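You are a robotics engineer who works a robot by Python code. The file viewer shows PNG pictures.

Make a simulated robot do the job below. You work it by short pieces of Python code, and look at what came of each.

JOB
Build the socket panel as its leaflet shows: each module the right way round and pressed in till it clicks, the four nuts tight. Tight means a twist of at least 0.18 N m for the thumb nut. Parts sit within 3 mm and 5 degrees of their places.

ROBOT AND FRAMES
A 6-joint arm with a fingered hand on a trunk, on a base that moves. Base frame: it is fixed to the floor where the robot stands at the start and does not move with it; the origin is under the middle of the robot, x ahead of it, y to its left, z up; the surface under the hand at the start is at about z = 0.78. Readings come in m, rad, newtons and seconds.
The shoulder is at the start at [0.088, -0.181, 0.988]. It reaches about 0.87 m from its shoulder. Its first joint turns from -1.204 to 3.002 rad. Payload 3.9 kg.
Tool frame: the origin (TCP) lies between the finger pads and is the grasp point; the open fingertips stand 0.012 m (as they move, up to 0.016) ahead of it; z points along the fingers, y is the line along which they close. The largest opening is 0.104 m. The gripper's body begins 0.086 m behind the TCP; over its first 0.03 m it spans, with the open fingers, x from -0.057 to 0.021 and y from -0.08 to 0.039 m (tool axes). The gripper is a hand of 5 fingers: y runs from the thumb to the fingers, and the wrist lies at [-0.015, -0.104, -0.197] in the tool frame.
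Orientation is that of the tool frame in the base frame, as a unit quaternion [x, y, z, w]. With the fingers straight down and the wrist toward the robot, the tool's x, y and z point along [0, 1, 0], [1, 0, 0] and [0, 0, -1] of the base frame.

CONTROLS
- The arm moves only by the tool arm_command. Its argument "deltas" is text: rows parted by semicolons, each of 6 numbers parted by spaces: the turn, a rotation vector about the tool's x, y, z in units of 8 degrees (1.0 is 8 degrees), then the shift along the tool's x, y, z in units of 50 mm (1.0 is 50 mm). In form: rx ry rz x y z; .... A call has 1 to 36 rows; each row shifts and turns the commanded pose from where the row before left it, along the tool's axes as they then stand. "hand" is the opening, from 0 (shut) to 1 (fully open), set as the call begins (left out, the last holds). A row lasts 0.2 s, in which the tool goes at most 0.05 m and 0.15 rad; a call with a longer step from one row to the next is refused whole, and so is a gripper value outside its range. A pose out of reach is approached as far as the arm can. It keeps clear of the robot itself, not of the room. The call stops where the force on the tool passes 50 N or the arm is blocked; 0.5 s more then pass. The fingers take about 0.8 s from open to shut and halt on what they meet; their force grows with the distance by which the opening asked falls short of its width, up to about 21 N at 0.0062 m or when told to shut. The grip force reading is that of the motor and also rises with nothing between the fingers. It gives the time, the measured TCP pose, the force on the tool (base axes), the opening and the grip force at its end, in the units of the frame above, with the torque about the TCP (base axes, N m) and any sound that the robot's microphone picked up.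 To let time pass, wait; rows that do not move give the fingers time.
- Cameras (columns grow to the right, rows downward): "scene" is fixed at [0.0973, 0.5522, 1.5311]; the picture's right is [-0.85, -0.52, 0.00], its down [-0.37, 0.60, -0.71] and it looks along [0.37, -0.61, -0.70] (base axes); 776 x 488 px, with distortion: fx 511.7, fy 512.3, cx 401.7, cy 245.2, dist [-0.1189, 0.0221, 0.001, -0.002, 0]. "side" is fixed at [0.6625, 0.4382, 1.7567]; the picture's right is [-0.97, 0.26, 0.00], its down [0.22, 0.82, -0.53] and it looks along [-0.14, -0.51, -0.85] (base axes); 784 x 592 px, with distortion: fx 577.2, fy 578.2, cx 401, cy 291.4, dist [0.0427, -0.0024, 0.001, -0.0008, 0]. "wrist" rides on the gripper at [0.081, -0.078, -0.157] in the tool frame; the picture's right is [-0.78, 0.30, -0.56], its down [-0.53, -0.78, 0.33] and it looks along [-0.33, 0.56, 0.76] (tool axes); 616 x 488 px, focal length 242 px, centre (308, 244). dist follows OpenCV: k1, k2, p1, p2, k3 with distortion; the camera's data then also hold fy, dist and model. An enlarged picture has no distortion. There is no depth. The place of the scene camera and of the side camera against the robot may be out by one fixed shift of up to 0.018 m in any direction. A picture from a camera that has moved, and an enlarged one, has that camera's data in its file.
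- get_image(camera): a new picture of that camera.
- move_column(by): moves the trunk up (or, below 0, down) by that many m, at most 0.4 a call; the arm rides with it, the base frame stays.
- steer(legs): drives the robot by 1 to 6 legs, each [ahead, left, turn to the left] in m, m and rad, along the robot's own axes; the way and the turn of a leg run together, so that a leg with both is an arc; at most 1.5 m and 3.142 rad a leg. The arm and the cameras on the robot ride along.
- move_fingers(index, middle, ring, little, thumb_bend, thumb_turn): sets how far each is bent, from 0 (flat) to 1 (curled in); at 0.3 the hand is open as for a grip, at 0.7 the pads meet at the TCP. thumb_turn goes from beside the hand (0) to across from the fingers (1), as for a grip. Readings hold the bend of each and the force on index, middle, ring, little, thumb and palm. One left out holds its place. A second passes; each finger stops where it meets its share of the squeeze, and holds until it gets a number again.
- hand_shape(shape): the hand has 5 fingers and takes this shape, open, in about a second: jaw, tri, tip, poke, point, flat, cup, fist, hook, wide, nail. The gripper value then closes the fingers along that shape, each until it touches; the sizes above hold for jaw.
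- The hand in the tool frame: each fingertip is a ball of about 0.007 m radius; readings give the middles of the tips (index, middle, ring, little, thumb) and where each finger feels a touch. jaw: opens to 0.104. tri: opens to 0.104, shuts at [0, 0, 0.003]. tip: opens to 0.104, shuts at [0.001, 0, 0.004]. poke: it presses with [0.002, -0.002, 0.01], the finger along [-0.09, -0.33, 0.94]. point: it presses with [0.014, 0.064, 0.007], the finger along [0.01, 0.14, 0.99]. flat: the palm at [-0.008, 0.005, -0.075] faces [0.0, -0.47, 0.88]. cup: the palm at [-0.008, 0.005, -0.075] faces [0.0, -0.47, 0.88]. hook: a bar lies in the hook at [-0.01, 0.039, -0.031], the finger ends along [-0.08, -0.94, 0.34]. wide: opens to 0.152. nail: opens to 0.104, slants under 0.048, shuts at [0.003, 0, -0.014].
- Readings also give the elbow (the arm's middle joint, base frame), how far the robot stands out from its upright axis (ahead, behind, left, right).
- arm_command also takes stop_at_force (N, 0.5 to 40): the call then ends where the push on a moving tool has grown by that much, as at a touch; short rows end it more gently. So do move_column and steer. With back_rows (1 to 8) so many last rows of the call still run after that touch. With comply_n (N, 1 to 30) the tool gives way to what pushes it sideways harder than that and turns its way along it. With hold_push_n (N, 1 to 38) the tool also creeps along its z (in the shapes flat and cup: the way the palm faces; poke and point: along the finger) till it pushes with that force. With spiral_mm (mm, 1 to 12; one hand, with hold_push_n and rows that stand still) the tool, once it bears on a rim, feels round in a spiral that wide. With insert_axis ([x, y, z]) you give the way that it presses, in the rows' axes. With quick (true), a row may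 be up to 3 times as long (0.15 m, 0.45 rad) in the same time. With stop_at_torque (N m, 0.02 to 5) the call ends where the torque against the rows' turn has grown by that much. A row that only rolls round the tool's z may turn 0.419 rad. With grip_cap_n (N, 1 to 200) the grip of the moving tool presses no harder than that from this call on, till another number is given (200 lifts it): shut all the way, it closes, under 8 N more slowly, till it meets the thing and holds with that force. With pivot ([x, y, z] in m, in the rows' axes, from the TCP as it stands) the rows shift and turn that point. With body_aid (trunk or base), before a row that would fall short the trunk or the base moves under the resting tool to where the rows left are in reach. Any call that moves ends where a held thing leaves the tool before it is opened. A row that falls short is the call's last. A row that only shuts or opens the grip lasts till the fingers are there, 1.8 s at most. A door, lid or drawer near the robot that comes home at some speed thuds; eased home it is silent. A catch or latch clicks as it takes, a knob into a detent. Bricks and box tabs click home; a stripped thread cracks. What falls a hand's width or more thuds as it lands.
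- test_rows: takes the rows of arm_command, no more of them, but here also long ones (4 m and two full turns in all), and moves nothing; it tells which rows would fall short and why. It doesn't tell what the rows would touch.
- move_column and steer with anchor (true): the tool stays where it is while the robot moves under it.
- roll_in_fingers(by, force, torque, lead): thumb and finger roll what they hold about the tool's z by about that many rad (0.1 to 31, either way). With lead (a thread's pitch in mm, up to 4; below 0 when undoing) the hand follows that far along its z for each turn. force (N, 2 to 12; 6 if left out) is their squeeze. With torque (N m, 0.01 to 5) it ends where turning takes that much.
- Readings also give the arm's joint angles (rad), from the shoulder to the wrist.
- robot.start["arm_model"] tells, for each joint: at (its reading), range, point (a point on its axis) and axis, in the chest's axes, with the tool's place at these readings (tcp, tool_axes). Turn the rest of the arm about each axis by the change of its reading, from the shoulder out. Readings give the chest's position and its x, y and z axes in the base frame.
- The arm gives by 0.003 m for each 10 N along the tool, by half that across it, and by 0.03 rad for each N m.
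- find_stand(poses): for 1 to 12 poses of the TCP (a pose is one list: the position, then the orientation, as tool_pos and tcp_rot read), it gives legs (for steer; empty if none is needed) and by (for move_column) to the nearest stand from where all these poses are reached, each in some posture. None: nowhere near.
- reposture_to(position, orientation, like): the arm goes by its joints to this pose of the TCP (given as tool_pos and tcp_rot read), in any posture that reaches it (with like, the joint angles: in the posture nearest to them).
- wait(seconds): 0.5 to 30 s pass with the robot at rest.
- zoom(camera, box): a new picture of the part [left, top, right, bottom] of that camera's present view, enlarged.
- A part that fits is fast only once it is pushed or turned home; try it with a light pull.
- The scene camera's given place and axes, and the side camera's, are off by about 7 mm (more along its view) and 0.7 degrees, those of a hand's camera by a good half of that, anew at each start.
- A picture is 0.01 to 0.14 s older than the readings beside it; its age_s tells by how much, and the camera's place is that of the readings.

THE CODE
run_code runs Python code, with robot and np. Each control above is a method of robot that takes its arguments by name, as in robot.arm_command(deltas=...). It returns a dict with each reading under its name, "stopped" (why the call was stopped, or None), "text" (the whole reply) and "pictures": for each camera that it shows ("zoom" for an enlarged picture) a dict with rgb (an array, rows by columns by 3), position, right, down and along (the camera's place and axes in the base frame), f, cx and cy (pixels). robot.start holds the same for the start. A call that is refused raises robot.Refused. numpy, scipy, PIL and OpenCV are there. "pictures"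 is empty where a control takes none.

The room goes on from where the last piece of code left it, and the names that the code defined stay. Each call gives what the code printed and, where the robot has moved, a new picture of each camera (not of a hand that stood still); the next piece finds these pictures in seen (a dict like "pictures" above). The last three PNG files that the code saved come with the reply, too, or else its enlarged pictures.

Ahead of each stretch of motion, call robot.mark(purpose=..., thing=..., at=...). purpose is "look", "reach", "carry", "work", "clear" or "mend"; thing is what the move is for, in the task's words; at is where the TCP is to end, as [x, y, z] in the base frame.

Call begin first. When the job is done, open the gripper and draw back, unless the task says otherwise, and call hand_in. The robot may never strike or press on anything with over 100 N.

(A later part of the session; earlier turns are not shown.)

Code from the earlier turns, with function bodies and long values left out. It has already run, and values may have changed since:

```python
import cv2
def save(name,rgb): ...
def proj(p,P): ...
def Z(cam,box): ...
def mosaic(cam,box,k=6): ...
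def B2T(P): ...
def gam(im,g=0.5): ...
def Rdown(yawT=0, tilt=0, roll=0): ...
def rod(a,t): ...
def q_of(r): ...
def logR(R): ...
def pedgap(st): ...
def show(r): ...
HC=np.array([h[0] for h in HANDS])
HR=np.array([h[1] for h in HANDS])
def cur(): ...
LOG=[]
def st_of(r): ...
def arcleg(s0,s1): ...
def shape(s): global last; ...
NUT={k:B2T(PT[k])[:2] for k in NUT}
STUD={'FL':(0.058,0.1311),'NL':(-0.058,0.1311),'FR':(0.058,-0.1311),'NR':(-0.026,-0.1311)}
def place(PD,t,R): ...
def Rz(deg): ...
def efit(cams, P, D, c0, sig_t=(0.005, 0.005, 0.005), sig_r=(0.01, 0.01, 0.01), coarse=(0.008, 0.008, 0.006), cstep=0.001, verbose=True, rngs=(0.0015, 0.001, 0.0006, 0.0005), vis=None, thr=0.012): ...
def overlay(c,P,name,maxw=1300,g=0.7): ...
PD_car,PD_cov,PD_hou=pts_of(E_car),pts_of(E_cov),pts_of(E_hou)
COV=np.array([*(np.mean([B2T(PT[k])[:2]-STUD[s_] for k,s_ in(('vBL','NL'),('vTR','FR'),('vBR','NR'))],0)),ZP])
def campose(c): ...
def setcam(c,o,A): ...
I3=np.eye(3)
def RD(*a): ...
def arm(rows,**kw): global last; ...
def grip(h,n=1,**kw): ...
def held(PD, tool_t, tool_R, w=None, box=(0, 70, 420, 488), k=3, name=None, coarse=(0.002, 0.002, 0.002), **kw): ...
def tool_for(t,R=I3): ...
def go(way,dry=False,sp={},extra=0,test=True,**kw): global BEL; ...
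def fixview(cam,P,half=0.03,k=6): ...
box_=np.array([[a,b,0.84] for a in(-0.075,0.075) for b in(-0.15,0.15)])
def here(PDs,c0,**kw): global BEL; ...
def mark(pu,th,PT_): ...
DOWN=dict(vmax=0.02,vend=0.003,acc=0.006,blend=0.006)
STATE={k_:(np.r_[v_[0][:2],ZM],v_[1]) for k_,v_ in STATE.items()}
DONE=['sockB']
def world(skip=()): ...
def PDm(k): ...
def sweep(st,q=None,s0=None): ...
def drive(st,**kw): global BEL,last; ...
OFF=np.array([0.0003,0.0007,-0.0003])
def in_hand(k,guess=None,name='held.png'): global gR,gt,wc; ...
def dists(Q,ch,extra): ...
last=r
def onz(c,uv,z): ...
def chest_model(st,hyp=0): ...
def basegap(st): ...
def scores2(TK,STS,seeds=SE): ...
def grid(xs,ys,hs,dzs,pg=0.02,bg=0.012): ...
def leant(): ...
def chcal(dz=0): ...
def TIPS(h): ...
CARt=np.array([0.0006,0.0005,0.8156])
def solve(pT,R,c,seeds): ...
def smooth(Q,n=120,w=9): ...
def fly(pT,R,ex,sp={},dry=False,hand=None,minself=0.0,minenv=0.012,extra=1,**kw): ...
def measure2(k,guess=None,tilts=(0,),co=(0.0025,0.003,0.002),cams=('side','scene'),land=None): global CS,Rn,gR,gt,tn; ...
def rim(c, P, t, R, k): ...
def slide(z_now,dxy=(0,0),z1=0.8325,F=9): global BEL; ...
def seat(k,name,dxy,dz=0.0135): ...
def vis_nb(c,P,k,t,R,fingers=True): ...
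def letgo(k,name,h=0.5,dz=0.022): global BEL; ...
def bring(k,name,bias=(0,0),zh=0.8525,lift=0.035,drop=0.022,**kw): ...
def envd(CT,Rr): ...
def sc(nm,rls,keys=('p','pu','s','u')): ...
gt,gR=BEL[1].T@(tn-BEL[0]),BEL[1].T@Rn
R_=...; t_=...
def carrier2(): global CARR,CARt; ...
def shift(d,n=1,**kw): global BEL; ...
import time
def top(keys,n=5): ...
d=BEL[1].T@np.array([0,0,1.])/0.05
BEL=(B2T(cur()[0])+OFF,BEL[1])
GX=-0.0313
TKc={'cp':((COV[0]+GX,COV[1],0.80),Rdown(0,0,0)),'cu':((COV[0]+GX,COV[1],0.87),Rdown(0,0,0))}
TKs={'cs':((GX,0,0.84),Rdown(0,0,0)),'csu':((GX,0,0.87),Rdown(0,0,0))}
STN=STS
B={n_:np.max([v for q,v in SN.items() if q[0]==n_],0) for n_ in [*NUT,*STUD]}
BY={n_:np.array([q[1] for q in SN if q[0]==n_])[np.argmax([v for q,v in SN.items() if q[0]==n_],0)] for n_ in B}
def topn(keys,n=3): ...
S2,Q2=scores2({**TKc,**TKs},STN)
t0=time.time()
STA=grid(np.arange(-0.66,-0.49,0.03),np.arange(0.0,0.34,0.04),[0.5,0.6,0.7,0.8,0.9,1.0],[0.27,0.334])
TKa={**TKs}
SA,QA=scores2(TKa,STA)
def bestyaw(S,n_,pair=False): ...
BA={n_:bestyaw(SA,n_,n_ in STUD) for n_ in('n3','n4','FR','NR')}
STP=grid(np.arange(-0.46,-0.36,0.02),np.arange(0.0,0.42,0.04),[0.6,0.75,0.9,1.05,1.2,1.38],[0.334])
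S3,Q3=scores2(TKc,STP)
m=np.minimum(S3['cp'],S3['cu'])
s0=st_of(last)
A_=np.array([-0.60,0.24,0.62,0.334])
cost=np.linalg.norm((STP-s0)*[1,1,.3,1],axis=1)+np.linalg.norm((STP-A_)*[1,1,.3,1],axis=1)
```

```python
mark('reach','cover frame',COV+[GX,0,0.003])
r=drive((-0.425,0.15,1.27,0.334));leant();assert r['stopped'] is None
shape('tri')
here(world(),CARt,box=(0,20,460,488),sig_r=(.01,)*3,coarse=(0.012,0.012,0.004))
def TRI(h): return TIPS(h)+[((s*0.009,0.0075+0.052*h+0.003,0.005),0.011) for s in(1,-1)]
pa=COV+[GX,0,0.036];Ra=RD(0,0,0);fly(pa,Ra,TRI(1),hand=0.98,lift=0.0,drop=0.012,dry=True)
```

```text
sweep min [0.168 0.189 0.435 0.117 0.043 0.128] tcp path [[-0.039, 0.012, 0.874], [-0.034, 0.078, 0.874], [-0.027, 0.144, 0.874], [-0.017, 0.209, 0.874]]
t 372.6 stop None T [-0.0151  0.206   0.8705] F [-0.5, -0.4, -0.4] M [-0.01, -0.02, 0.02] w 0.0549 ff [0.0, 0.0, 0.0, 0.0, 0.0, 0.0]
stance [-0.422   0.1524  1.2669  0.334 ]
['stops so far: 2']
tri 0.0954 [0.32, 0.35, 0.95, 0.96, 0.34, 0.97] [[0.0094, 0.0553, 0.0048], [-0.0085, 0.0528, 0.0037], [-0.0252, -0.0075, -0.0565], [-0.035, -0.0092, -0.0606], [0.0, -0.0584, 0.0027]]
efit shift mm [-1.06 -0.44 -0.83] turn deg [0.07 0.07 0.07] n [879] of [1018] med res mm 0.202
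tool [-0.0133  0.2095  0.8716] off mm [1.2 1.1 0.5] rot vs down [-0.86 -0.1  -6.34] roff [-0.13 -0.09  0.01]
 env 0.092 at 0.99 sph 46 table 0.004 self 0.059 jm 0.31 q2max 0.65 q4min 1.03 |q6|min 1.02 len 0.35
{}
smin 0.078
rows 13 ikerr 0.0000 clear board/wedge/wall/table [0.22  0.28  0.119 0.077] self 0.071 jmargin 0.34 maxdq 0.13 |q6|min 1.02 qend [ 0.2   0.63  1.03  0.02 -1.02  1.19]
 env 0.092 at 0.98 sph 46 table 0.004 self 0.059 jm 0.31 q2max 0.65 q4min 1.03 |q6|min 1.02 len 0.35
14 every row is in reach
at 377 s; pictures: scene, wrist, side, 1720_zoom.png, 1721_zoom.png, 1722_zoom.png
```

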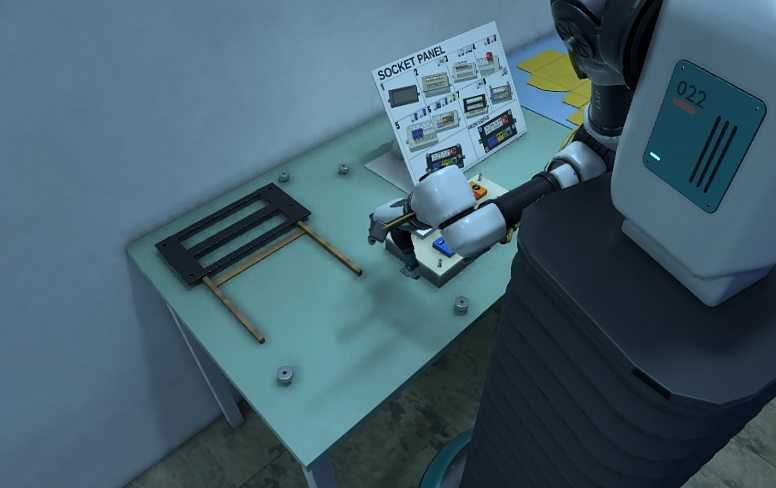

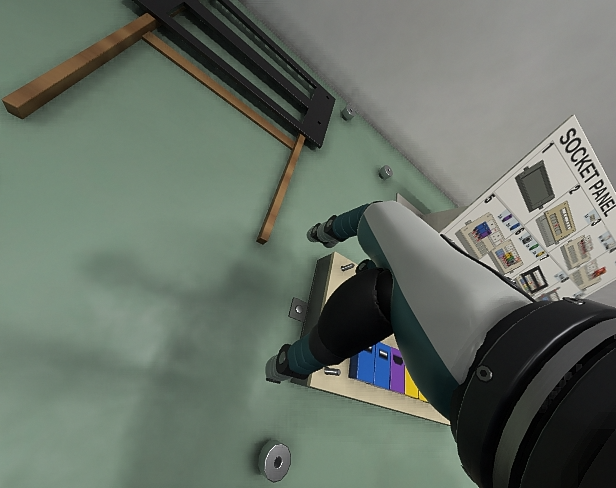

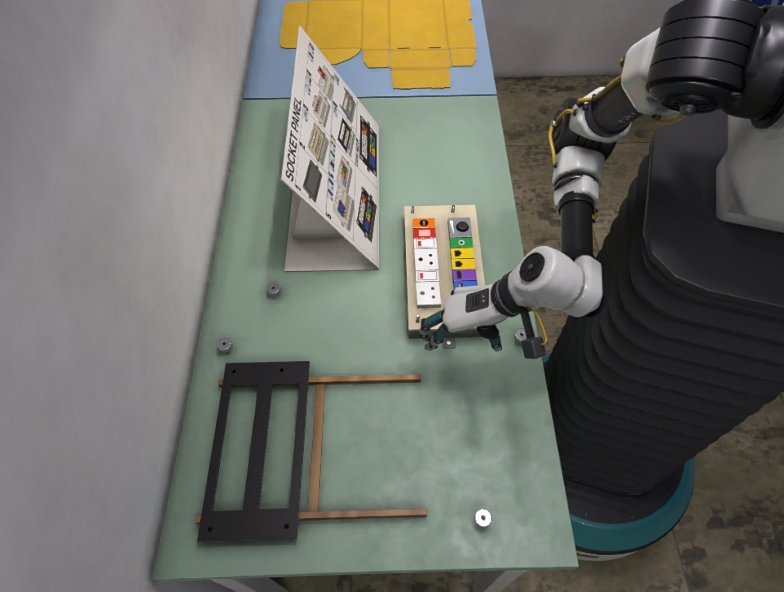

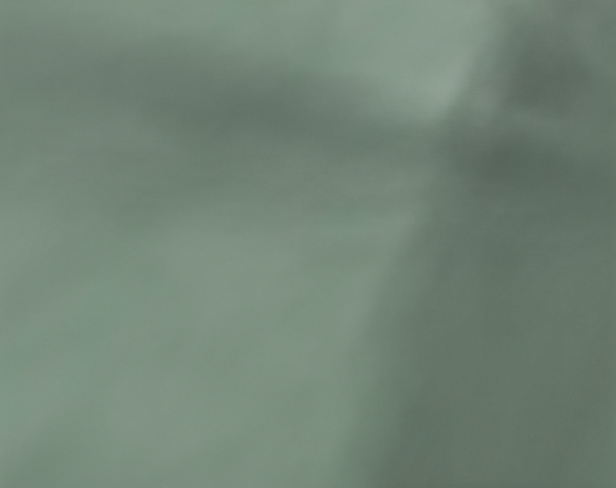

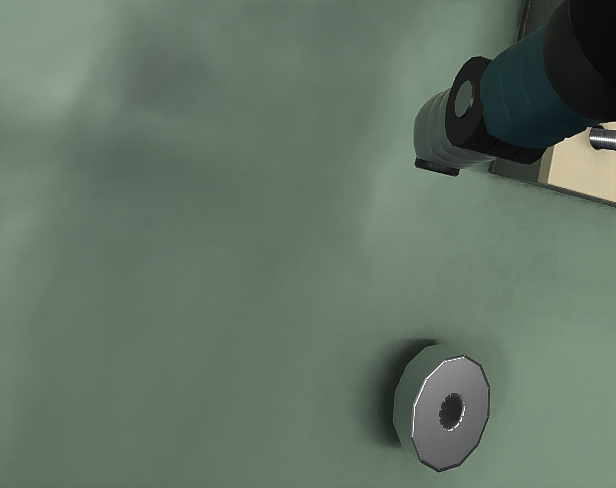

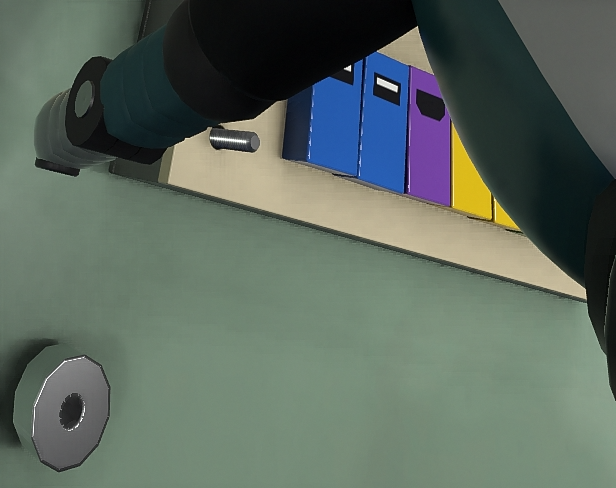

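```python
SV=setcam(Z('wrist',[310,355,361,395]),*campose(wc)) if False else None
z_=mosaic('wrist',[290,335,380,405],6);SV=setcam(z_,*campose(wc));u=proj(SV,np.array([*STUD['NL'],0.826])).astype(int)
save('a.png',cv2.resize(gam(SV['rgb'][u[1]-50:u[1]+50,u[0]-80:u[0]+80],0.8),None,fx=6,fy=6,interpolation=cv2.INTER_CUBIC));print(proj(SV,np.array([[*STUD['NL'],z] for z in(0.8156,0.8246,0.8256,0.8337)]))-u)
r=fly(pa,Ra,TRI(1),hand=0.98,lift=0.0,drop=0.012);assert r['stopped'] is None
here([place(PD_cov,COV,I3)],COV,box=(0,20,460,488),sig_r=(.003,)*3,name='w.png')
```

```text
[[-39.8846  -4.1087]
 [ -5.199   -0.2404]
 [ -1.2209   0.2033]
 [ 31.9715   3.9051]]
 env 0.092 at 0.99 sph 46 table 0.004 self 0.059 jm 0.31 q2max 0.65 q4min 1.03 |q6|min 1.02 len 0.35
{}
smin 0.078
rows 13 ikerr 0.0000 clear board/wedge/wall/table [0.22  0.28  0.119 0.077] self 0.071 jmargin 0.34 maxdq 0.13 |q6|min 1.02 qend [ 0.2   0.63  1.03  0.02 -1.02  1.19]
 env 0.092 at 0.98 sph 46 table 0.004 self 0.059 jm 0.31 q2max 0.65 q4min 1.03 |q6|min 1.02 len 0.35
t 383.6 stop None T [0.2967 0.3418 0.8328] F [-0.5, -0.2, -0.9] M [-0.01, 0.02, -0.01] w 0.0952 ff [0.0, 0.0, 0.1, 0.1, 0.0, 0.0]
   stops so far : 2
   read-bel mm [-1.5 -3.4 -0.4] deg [-0.02  0.16  0.04] q [ 0.18  0.64  1.06  0.03 -1.03  1.21]
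['stops so far: 2']
efit shift mm [-0.63 -0.86  1.71] turn deg [0.21 0.01 0.01] n [319] of [323] med res mm 0.091
tool [0.2986 0.3443 0.8327] off mm [ 1.9  2.5 -0.1] rot vs down [-0.13  0.05  0.15] roff [-0.11 -0.12  0.11]
at 386 s; pictures: scene, wrist, side, a.png, w.png
```

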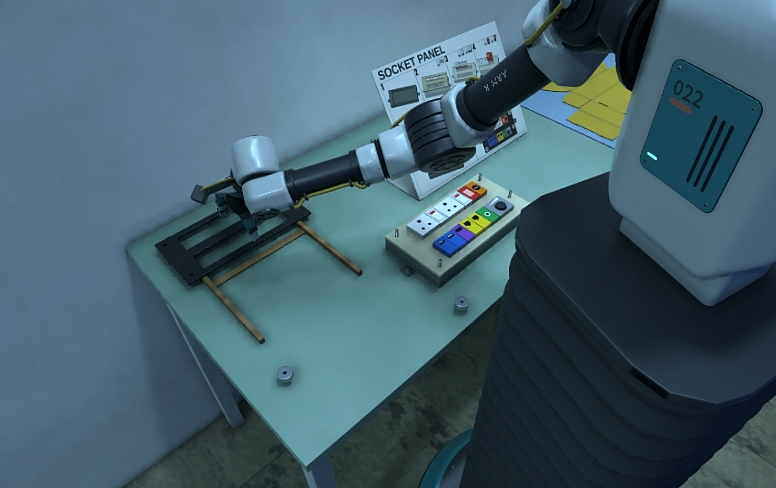

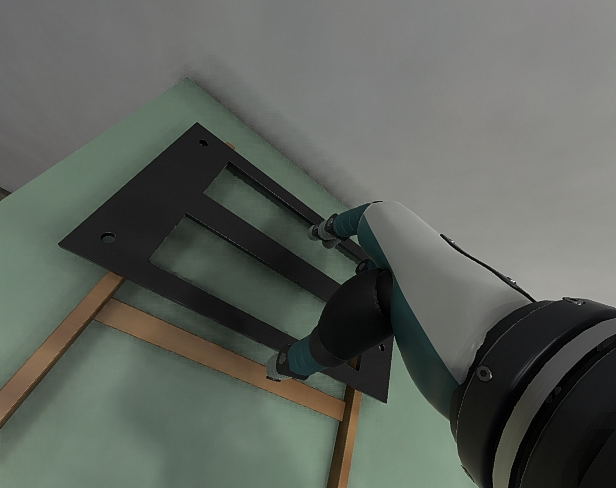

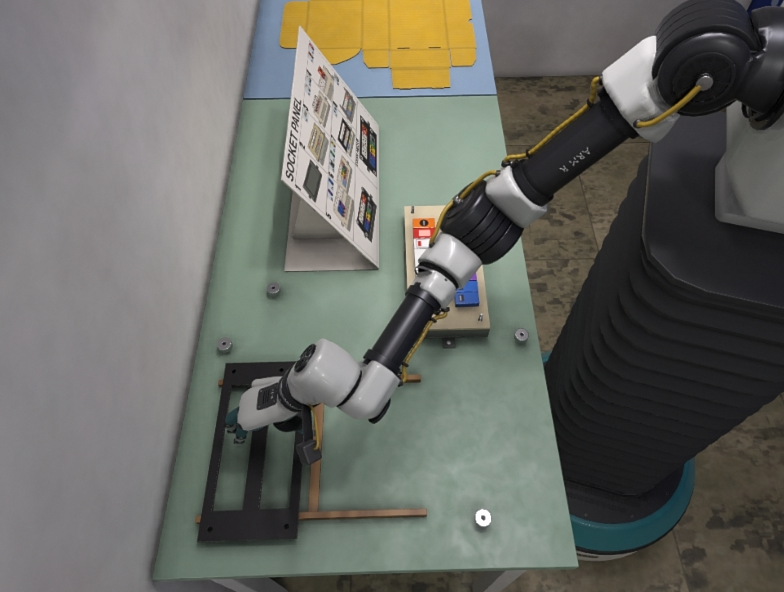

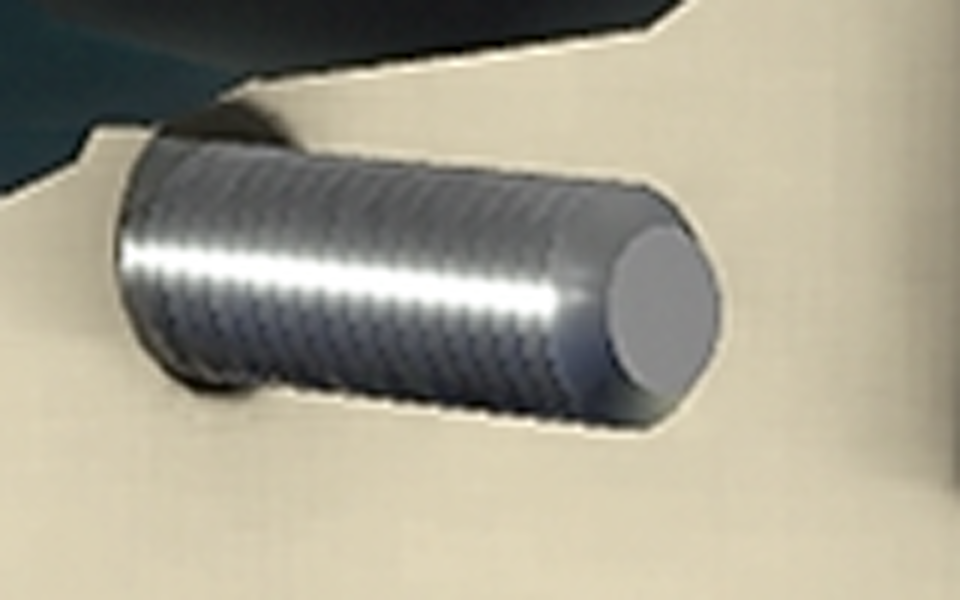

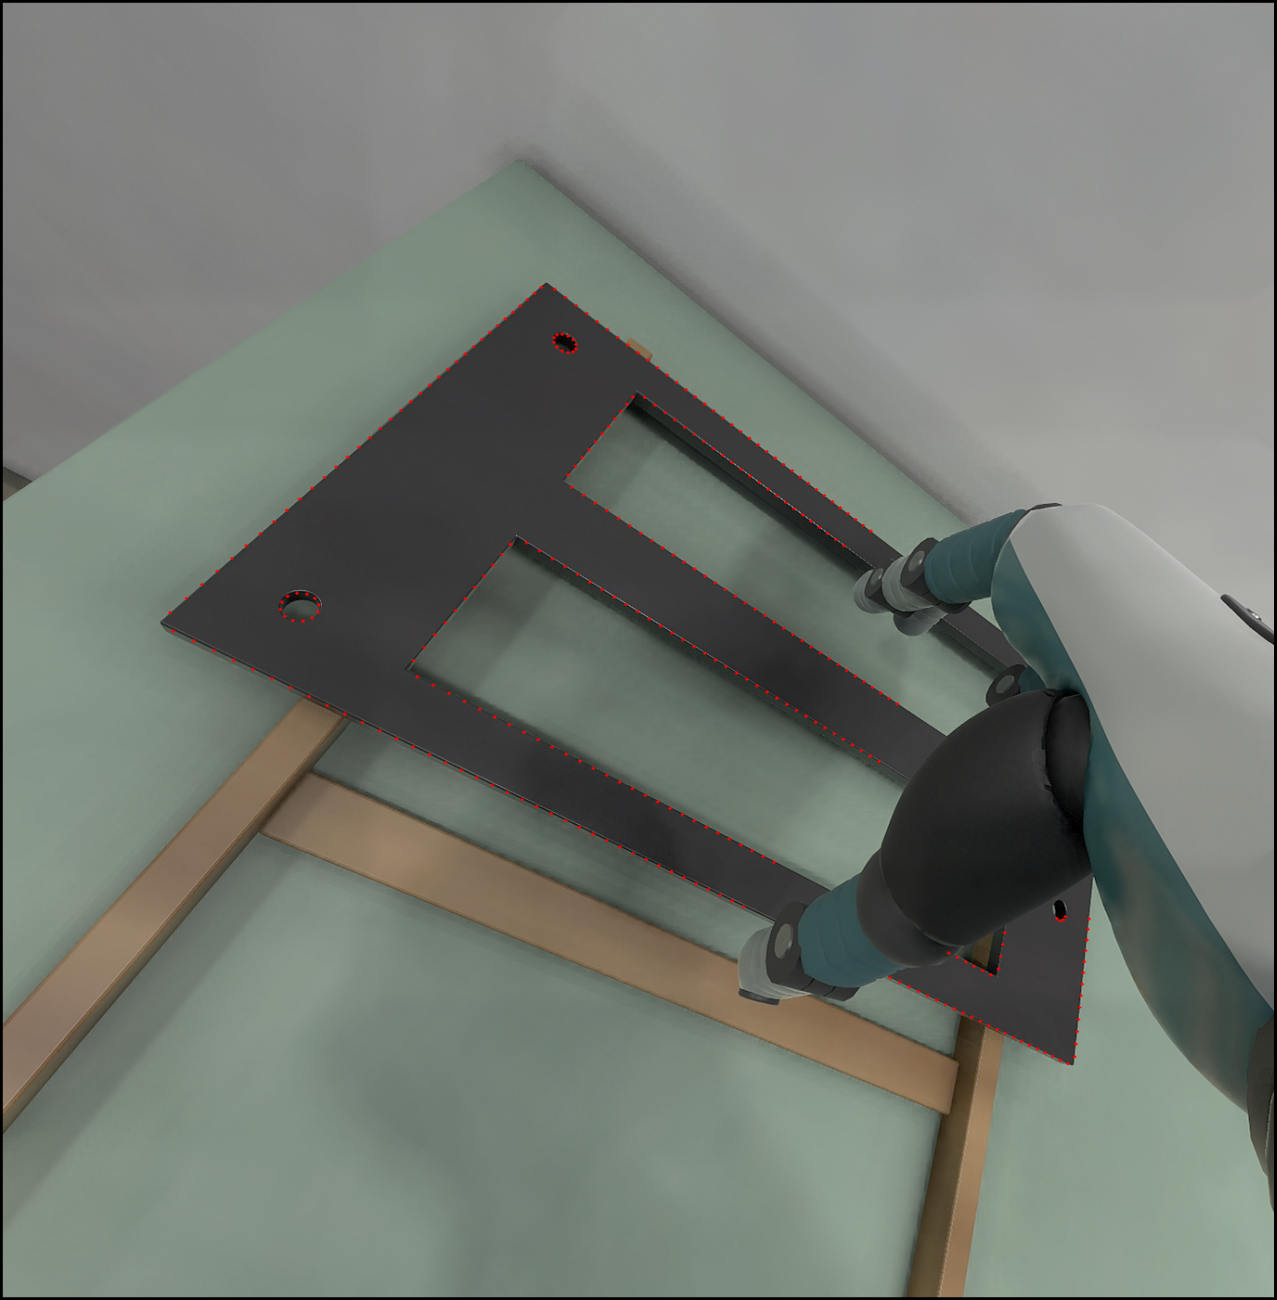

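```python
vc=fixview('scene',box_,0.01)
for q in DONE:
    t,R=STATE[q];P,D=place(PDm(q),t,R)
    v=efit([vc],P,D,t,coarse=None,sig_t=(.0002,.0002,.003),sig_r=(.002,.002,.005),rngs=(0.0008,0.0005,0.0004),verbose=False);print(q,(v[:3]*1000).round(2),np.degrees(v[3:]).round(1))
u=proj(vc,np.array([0,0,0.82])).astype(int);im=gam(vc['rgb'],0.7);print(im.shape,u);save('a.png',cv2.resize(im[max(0,u[1]-290):u[1]+290,max(0,u[0]-400):u[0]+400],None,fx=1.8,fy=1.8,interpolation=cv2.INTER_CUBIC))
for uv_ in([[305,772],[262,832],[955,1062],[950,1112]]):
    s_=wc['rgb'].shape[1]/1277;print(uv_,[onz(wc,np.array(uv_)*s_,z).round(4) for z in(0.7815,0.785)])
```

```text
sockB [-0.05 -0.12  0.29] [0.2 0.  0.5]
sockA [ 0.04 -0.01  0.24] [0.  0.1 0.9]
sw1 [-0.15 -0.16  0.16] [0.1 0.  0.1]
sw2 [0.09 0.04 0.53] [0.1 0.1 0.9]
red [0.21 0.16 0.43] [-0.1  0.  -0.1]
orange [0.19 0.07 0.4 ] [ 0.2  0.1 -0. ]
purple [0.08 0.02 0.5 ] [0.  0.1 0.3]
blue2 [-0.17 -0.19  0.08] [ 0.1  0.  -0.5]
blue1 [ 0.08 -0.    0.45] [0.1 0.1 0.6]
green [-0.06 -0.04  0.17] [-0.1  0.  -0.2]
yel2 [-0.02 -0.08  0.33] [0.1 0.1 0.5]
dim [-0.06 -0.07  0.48] [0.1 0.  0.1]
yel1 [0.17 0.09 0.3 ] [-0.   0.1  0.1]
(673, 957, 3) [489 351]
[305, 772] [array([0.2432, 0.4558, 0.7815]), array([0.2429, 0.4553, 0.785 ])]
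[262, 832] [array([0.2285, 0.4545, 0.7815]), array([0.2284, 0.4541, 0.785 ])]
[955, 1062] [array([0.2434, 0.2386, 0.7815]), array([0.243 , 0.2417, 0.785 ])]
[950, 1112] [array([0.2291, 0.2366, 0.7815]), array([0.229 , 0.2398, 0.785 ])]
at 388 s; pictures: a.png
```

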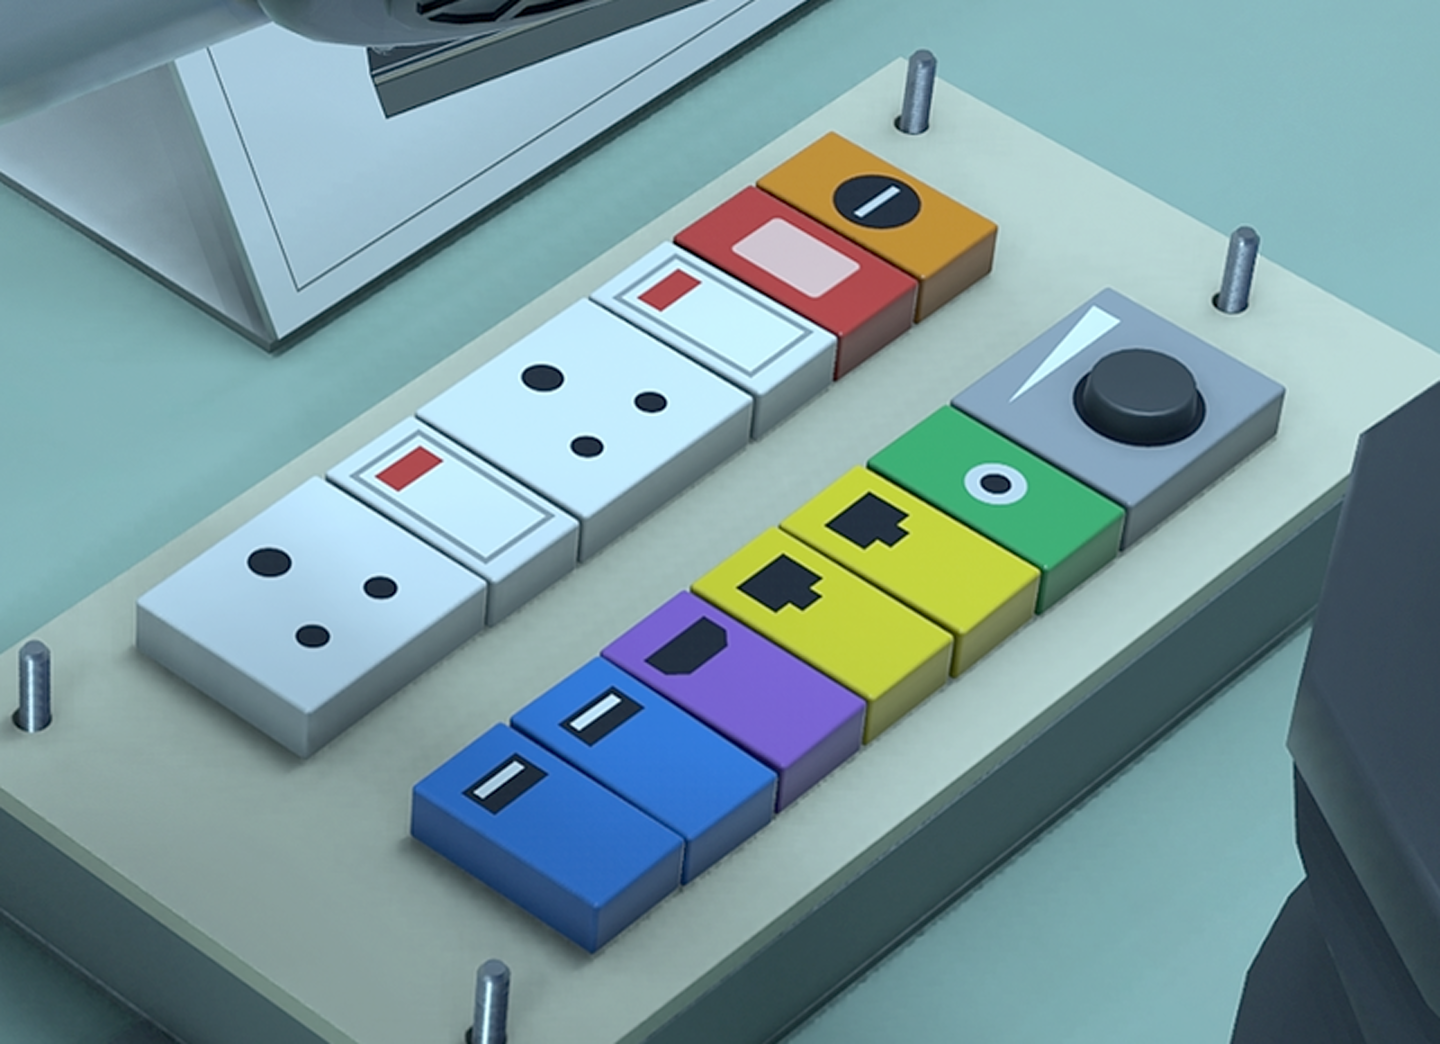

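```python
Rc_=RD(0,-1.2,0);pc=COV+[GX,0,0.0024]
r=go([(pc+[0,0,0.014],Rc_),(pc,Rc_)],sp=DOWN,stop_at_force=5);leant()
here([place(PD_cov,COV,I3)],COV,box=(0,20,460,488),sig_r=(.003,)*3)
print('ball centres vs cover top, mm',(((np.array(last['fingertips'])[[0,1,4]]@BEL[1].T+BEL[0])-COV)*1000).round(1).tolist())
overlay(wc,place(PD_cov,COV,I3)[0],'w.png')
```

```text
rows 4 ikerr 0.0000 clear board/wedge/wall/table [0.246 0.305 0.119 0.042] self 0.144 jmargin 0.81 maxdq 0.06 |q6|min 0.88 qend [ 0.27  0.57  0.85 -0.08 -0.88  1.22]
t 392.0 stop None T [0.2982 0.3462 0.8003] F [-0.1, -0.4, -0.6] M [-0.04, -0.03, 0.02] w 0.0952 ff [0.0, 0.0, 0.0, 0.0, 0.0, 0.0]
   stops so far : 2
   read-bel mm [0.7 2.3 0.1] deg [ 0.07 -0.02 -0.37]
['stops so far: 2']
efit shift mm [-2.04 -0.7  -0.15] turn deg [ 0.1  -0.06 -0.06] n [301] of [301] med res mm 0.094
tool [0.2987 0.3476 0.8005] off mm [0.5 1.4 0.2] rot vs down [-0.11 -1.16 -0.31] roff [-0.17  0.06  0.06]
ball centres vs cover top, mm [[23.4, 10.3, -0.9], [25.6, -7.7, 0.2], [-89.9, 1.0, 1.0]]
at 394 s; pictures: scene, wrist, side, w.png
```

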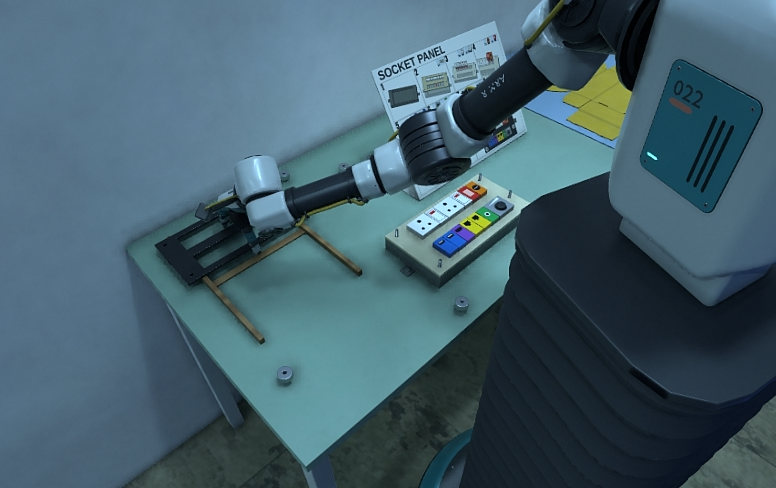

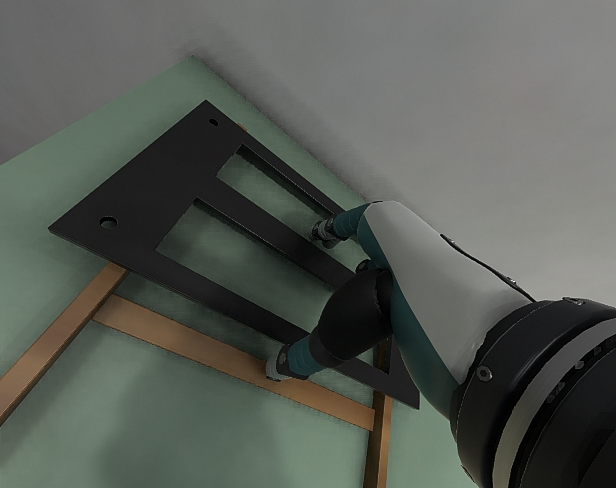

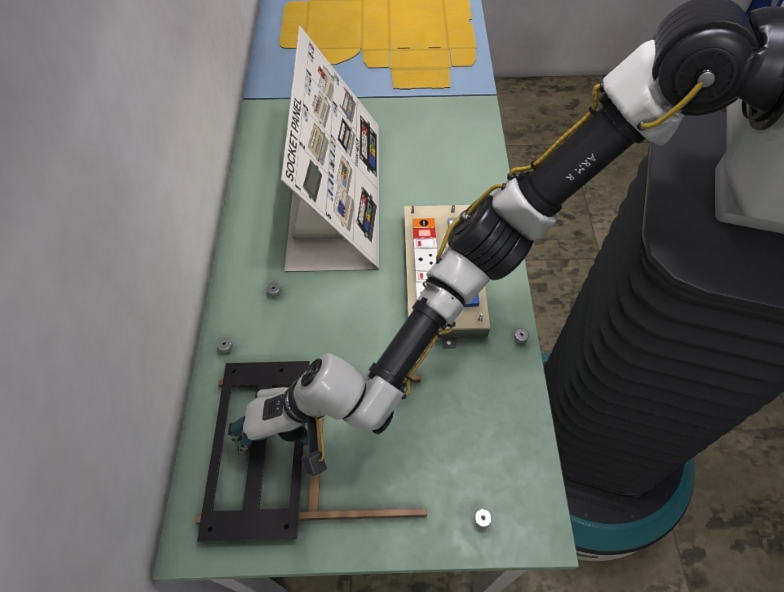

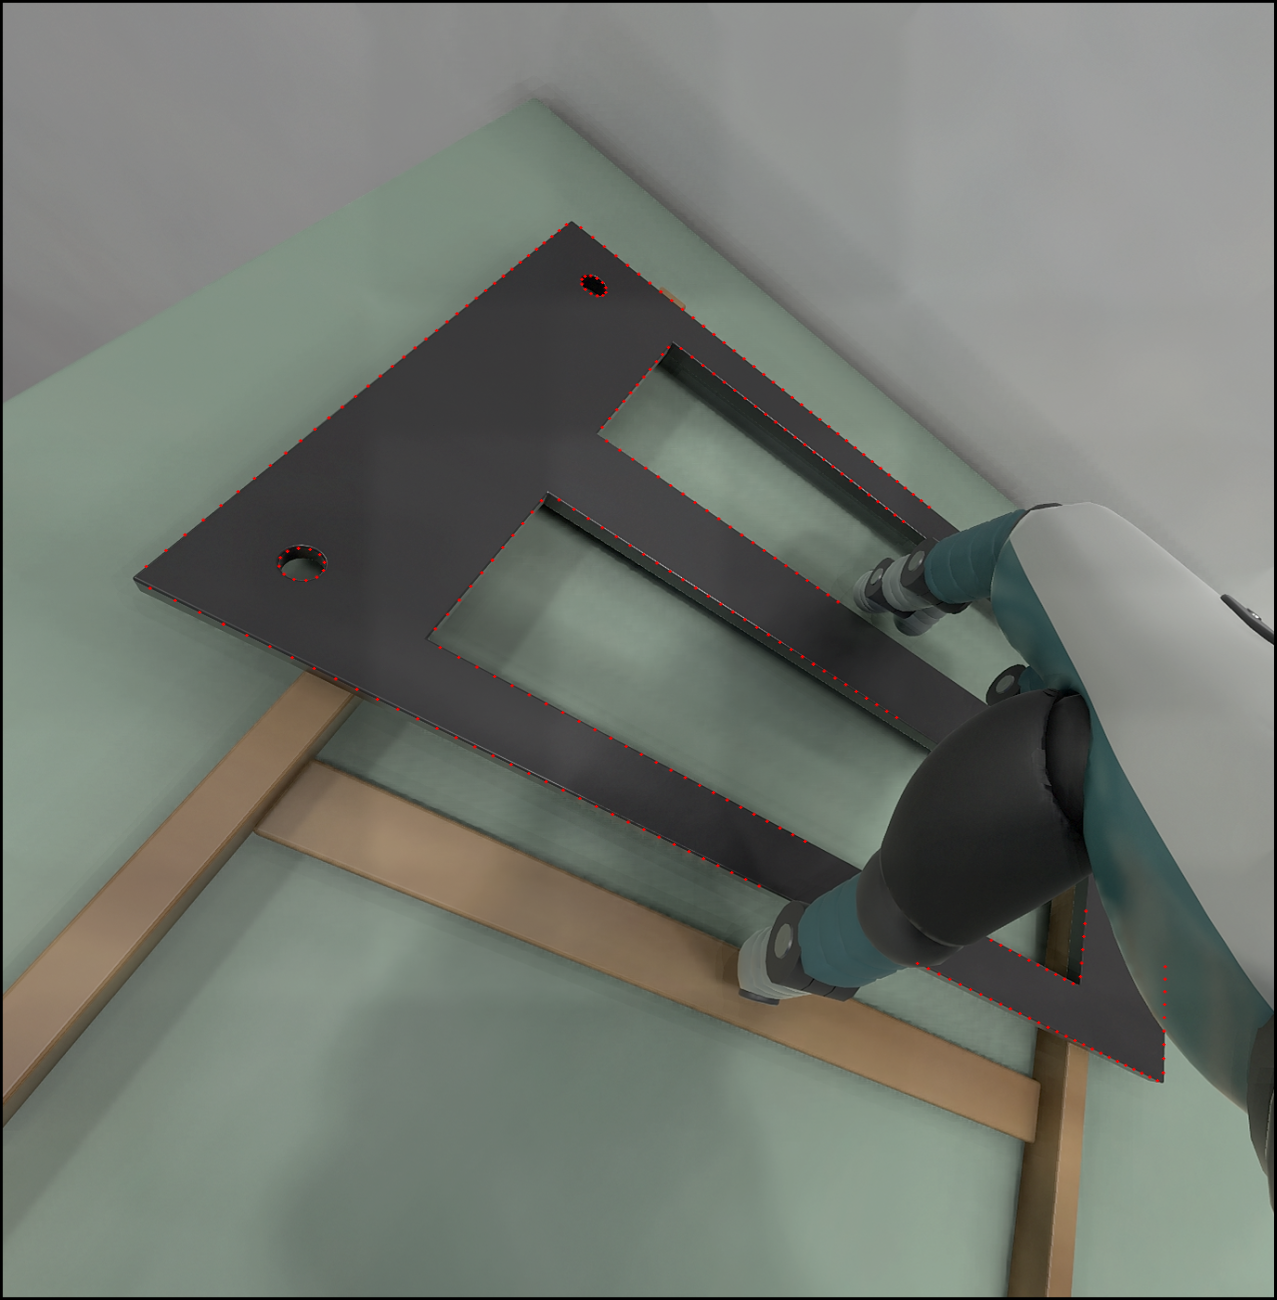

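```python
print(last['fingertips'],last['bend'],LOG[-2]['fingertips'],LOG[-2]['bend']);print([ (l['width'],l['fingertips'][4],l['fingertips'][0]) for l in LOG[0:8]])
```

```text
[[0.0094, 0.0553, 0.0048], [-0.0086, 0.0576, 0.0037], [-0.0252, -0.0075, -0.0565], [-0.035, -0.0092, -0.0606], [-0.0006, -0.0579, 0.0006]] [0.31, 0.31, 0.95, 0.96, 0.36, 0.97] [[0.0094, 0.0553, 0.0048], [-0.0086, 0.0576, 0.0037], [-0.0252, -0.0075, -0.0565], [-0.035, -0.0092, -0.0606], [-0.0006, -0.0579, 0.0006]] [0.31, 0.31, 0.95, 0.96, 0.36, 0.97]
[(0.1022, [-0.0002, -0.0593, 0.0026], [0.0081, 0.0581, 0.0034]), (0.0845, [0.0001, -0.0514, 0.0026], [0.0084, 0.0493, 0.0045]), (0.0837, [-0.0003, -0.0502, 0.0024], [0.0084, 0.0493, 0.0045]), (0.0836, [-0.0003, -0.0502, 0.0024], [0.0084, 0.0493, 0.0045]), (0.0849, [-0.0002, -0.0511, 0.0037], [0.0091, 0.0488, 0.0042]), (0.0841, [-0.0002, -0.0511, 0.0037], [0.0082, 0.0492, 0.0029]), (0.0985, [0.0006, -0.0576, 0.0024], [0.0094, 0.0565, 0.0038]), (0.0985, [0.0006, -0.0576, 0.0024], [0.0094, 0.0565, 0.0038])]
at 394 s; pictures: none, as the robot has not moved
```

```python
grip(0.0);assert last['finger forces'][4]>12
gt,gR=BEL[1].T@(COV-BEL[0]),BEL[1].T@I3;COV0=COV.copy();COV=None
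mark('carry','cover frame',[GX,0,0.842])
d=BEL[1].T@np.array([0,0,1.])/0.05
r=arm([np.r_[0,0,0,d*x] for x in(0.003,0.007,0.012,0.016,0.016,0.012,0.006)]);leant();BEL=(B2T(cur()[0])+OFF,BEL[1])
t_,R_=held(PD_cov,gt,gR,name='w.png',box=(0,20,460,488),sig_r=(.03,)*3,rngs=(0.003,0.002,0.001,0.0006,0.0005));print(gt,t_,np.degrees(logR(BEL[1]@R_)));gt,gR=t_,R_
```

```text
t 396.8 stop None T [0.2983 0.3463 0.8004] F [0.2, -0.4, -0.8] M [0.0, -0.03, 0.02] w 0.0852 ff [1.9, 2.1, 0.1, 0.0, 4.4, 0.0]
   mean force : [-0.01, 0.04, 0.0]
   touch : [[0.0083, 0.0446, 0.0006], [-0.0089, 0.0446, 0.0026], None, None, [0.0007, -0.043, 0.0029]]
   stops so far : 2
   tips [[0.008, 0.0521, 0.0053], [-0.0091, 0.0497, 0.0039], [0.0001, -0.0487, 0.0029]] gripF 21.1
Traceback (most recent call last):
  File "code219", line 1, in <module>
    grip(0.0);assert last['finger forces'][4]>12
                     ^^^^^^^^^^^^^^^^^^^^^^^^^^^
AssertionError
at 397 s; pictures: scene, wrist, side
```

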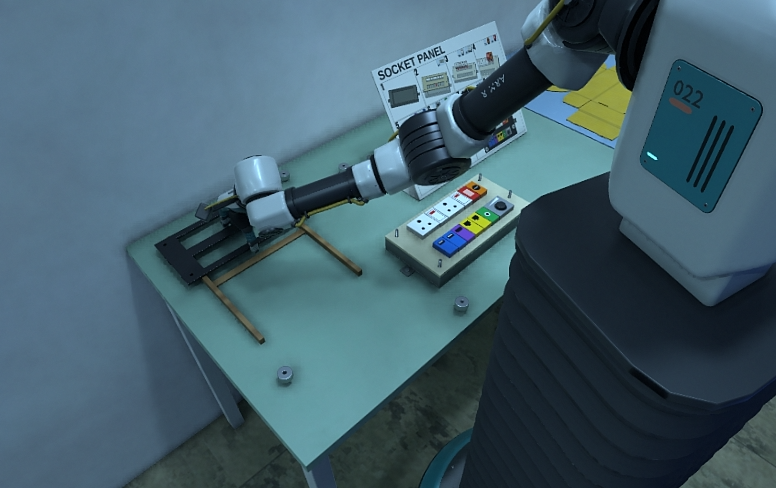

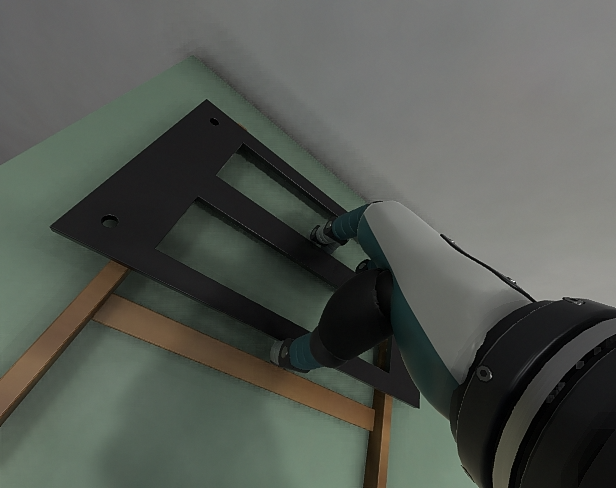

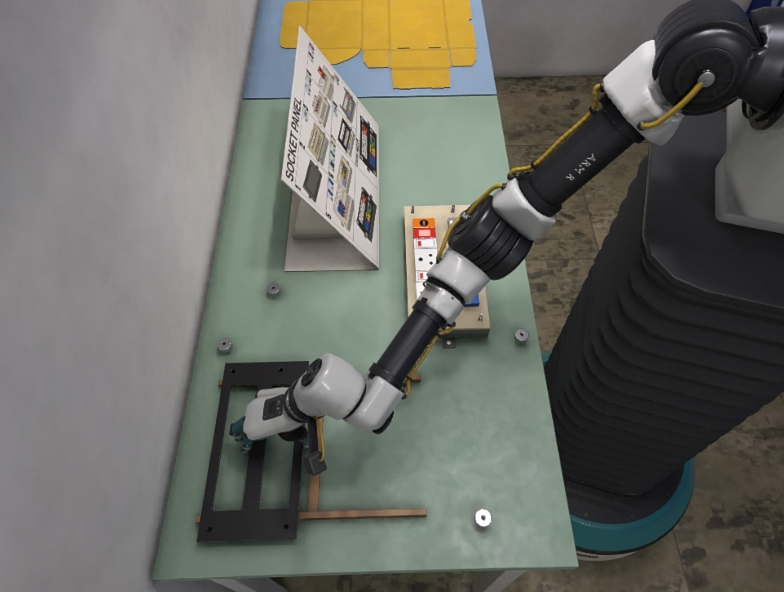

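```python
r=robot.get_image(camera='wrist');print(r['text'][:1500])
```

```text
taken
at 397 s; pictures: none, as the robot has not moved
```

```python
r=robot.wait(seconds=0.5);last=r;show(r);print(r['touch'],r['fingertips'],r['text'][:300])
```

```text
t 397.3 stop None T [0.2981 0.3464 0.8007] F [0.2, 1.2, 0.5] M [-0.01, 0.07, -0.01] w 0.0837 ff [8.1, 10.7, 0.0, 0.1, 19.5, 0.1]
[[0.0076, 0.0462, 0.0014], [-0.0089, 0.0458, 0.004], None, None, [0.0007, -0.043, 0.0029]] [[0.0081, 0.0518, 0.0048], [-0.0091, 0.0497, 0.0039], [-0.0252, -0.0071, -0.0596], [-0.0364, -0.0077, -0.0671], [-0.0003, -0.0463, 0.0024]] time_s: 397.3
tool_pos: [0.7915, 0.079, 0.8007]
tcp_rot: [0.788, 0.615, 0.007, 0.008]
wrist_force: [0.2, 1.2, 0.5]
mean force: [-0.36, 0.06, 0.72]
torque: [-0.01, 0.07, -0.01]
width: 0.0837
finger_force: 20.9
shape: tri
bend: [0.35, 0.37, 0.98, 1.0, 0.44, 0.99]
finger forces: [8.1, 10.7, 0.0, 0.1, 1
at 397 s; pictures: scene, wrist, side
```

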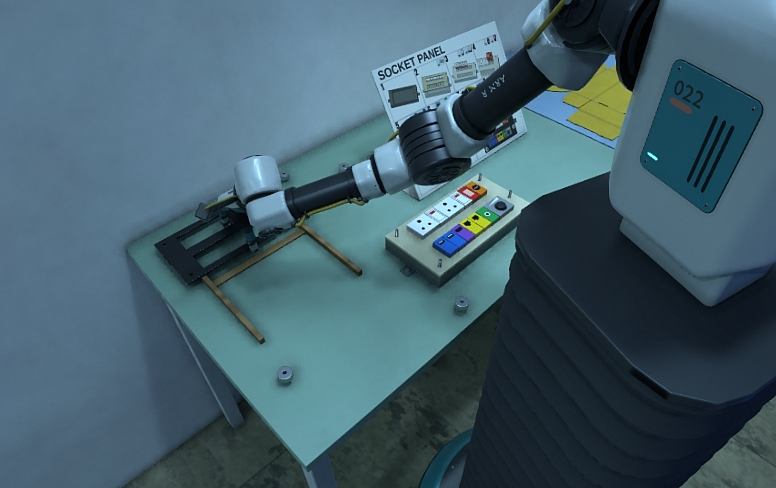

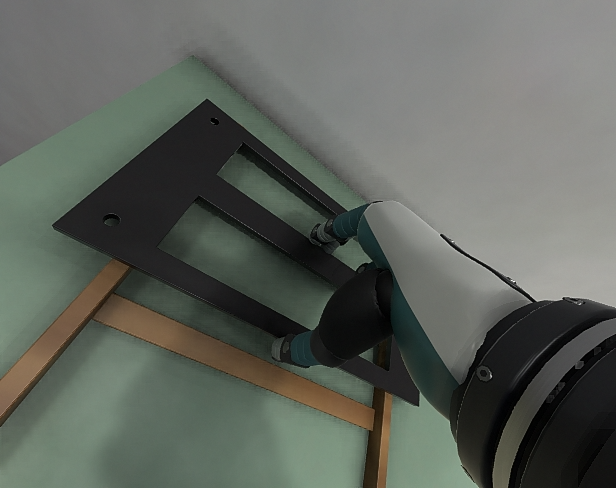

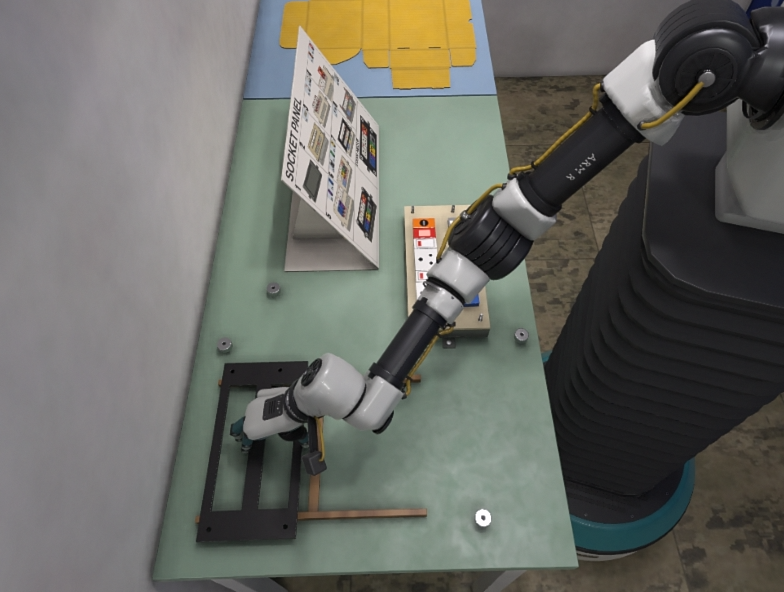

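```python
gt,gR=BEL[1].T@(COV+[0.002,0,0]-BEL[0]),BEL[1].T@I3
t_,R_=held(PD_cov,gt,gR,box=(0,20,460,488),sig_r=(.01,)*3,coarse=(0.003,0.003,0.001));print(gt,t_,np.degrees(logR(BEL[1]@R_)));gt,gR=t_,R_
def covsph(): return [(tuple(gt+gR@np.array([x,y,-0.003])),0.004) for x,y in [(sx*0.073,y) for sx in(1,-1) for y in np.linspace(-0.146,0.146,9)]+[(x,sy*0.146) for sy in(1,-1) for x in(-0.036,0,0.036)]]
A_=np.array([-0.60,0.24,0.62,0.334]);s0=st_of(last)
def backT(p,R,sA,sP):
    Rr=Rz(np.degrees(sP[2]-sA[2]));return Rr@(p-[sA[0],sA[1],0])+[sP[0],sP[1],0],Rr@R
for cc in([0,0,0.872],[-0.015,0.03,0.872],[-0.02,0.06,0.872]):
    pA,RA=tool_for(cc,I3);pP,RP=backT(pA,RA,A_,s0);c=chcal();qP=solve(pP,RP,c,[q_of(last)]);print(cc,pP,qP.round(2));o=sweep(A_,q=qP)
    leg=arcleg(s0,A_);mn=[]
    for t in np.linspace(0,1,21):
        th=leg[2]*t;k_=1 if abs(th)<1e-6 else np.sin(th/2)/(th/2);d=rod([0,0,1],s0[2]+th/2)[:2,:2]@np.array(leg[:2])*t*k_;s=(s0[0]+d[0],s0[1]+d[1],s0[2]+th,s0[3])
        mn.append(dists(qP[None],chest_model(s),covsph())[0].min())
    print('   cover clearance',np.round(mn,3).min(),np.argmin(mn))
```

```text
efit shift mm [0.09 0.38 0.3 ] turn deg [ 0.02 -0.05 -0.05] n [300] of [301] med res mm 0.128
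[-0.0011  0.034   0.0034] [-0.001   0.0344  0.0037] [-0.0508  0.0197  0.0486]
[0, 0, 0.872] [0.1733 0.3027 0.875 ] [-0.64  1.06  1.82  0.17 -0.76  1.35]
sweep min [0.102 0.157 0.23  0.121 0.04  0.125] tcp path [[0.172, 0.303, 0.879], [0.125, 0.188, 0.879], [0.055, 0.086, 0.879], [-0.036, 0.002, 0.879]]
   cover clearance -0.006 14
[-0.015, 0.03, 0.872] [0.1432 0.3176 0.875 ] [-0.56  0.93  1.89  0.14 -0.88  1.24]
sweep min [0.131 0.188 0.26  0.121 0.04  0.125] tcp path [[0.142, 0.318, 0.879], [0.099, 0.209, 0.879], [0.034, 0.112, 0.879], [-0.051, 0.032, 0.879]]
   cover clearance 0.0 13
[-0.02, 0.06, 0.872] [0.1211 0.3385 0.875 ] [-0.45  0.78  1.91  0.1  -1.    1.1 ]
sweep min [0.156 0.212 0.282 0.121 0.04  0.125] tcp path [[0.12, 0.338, 0.879], [0.082, 0.234, 0.879], [0.023, 0.141, 0.879], [-0.055, 0.062, 0.879]]
   cover clearance 0.025 14
at 397 s; pictures: 1774_zoom.png, 1775_zoom.png, 1776_zoom.png
```

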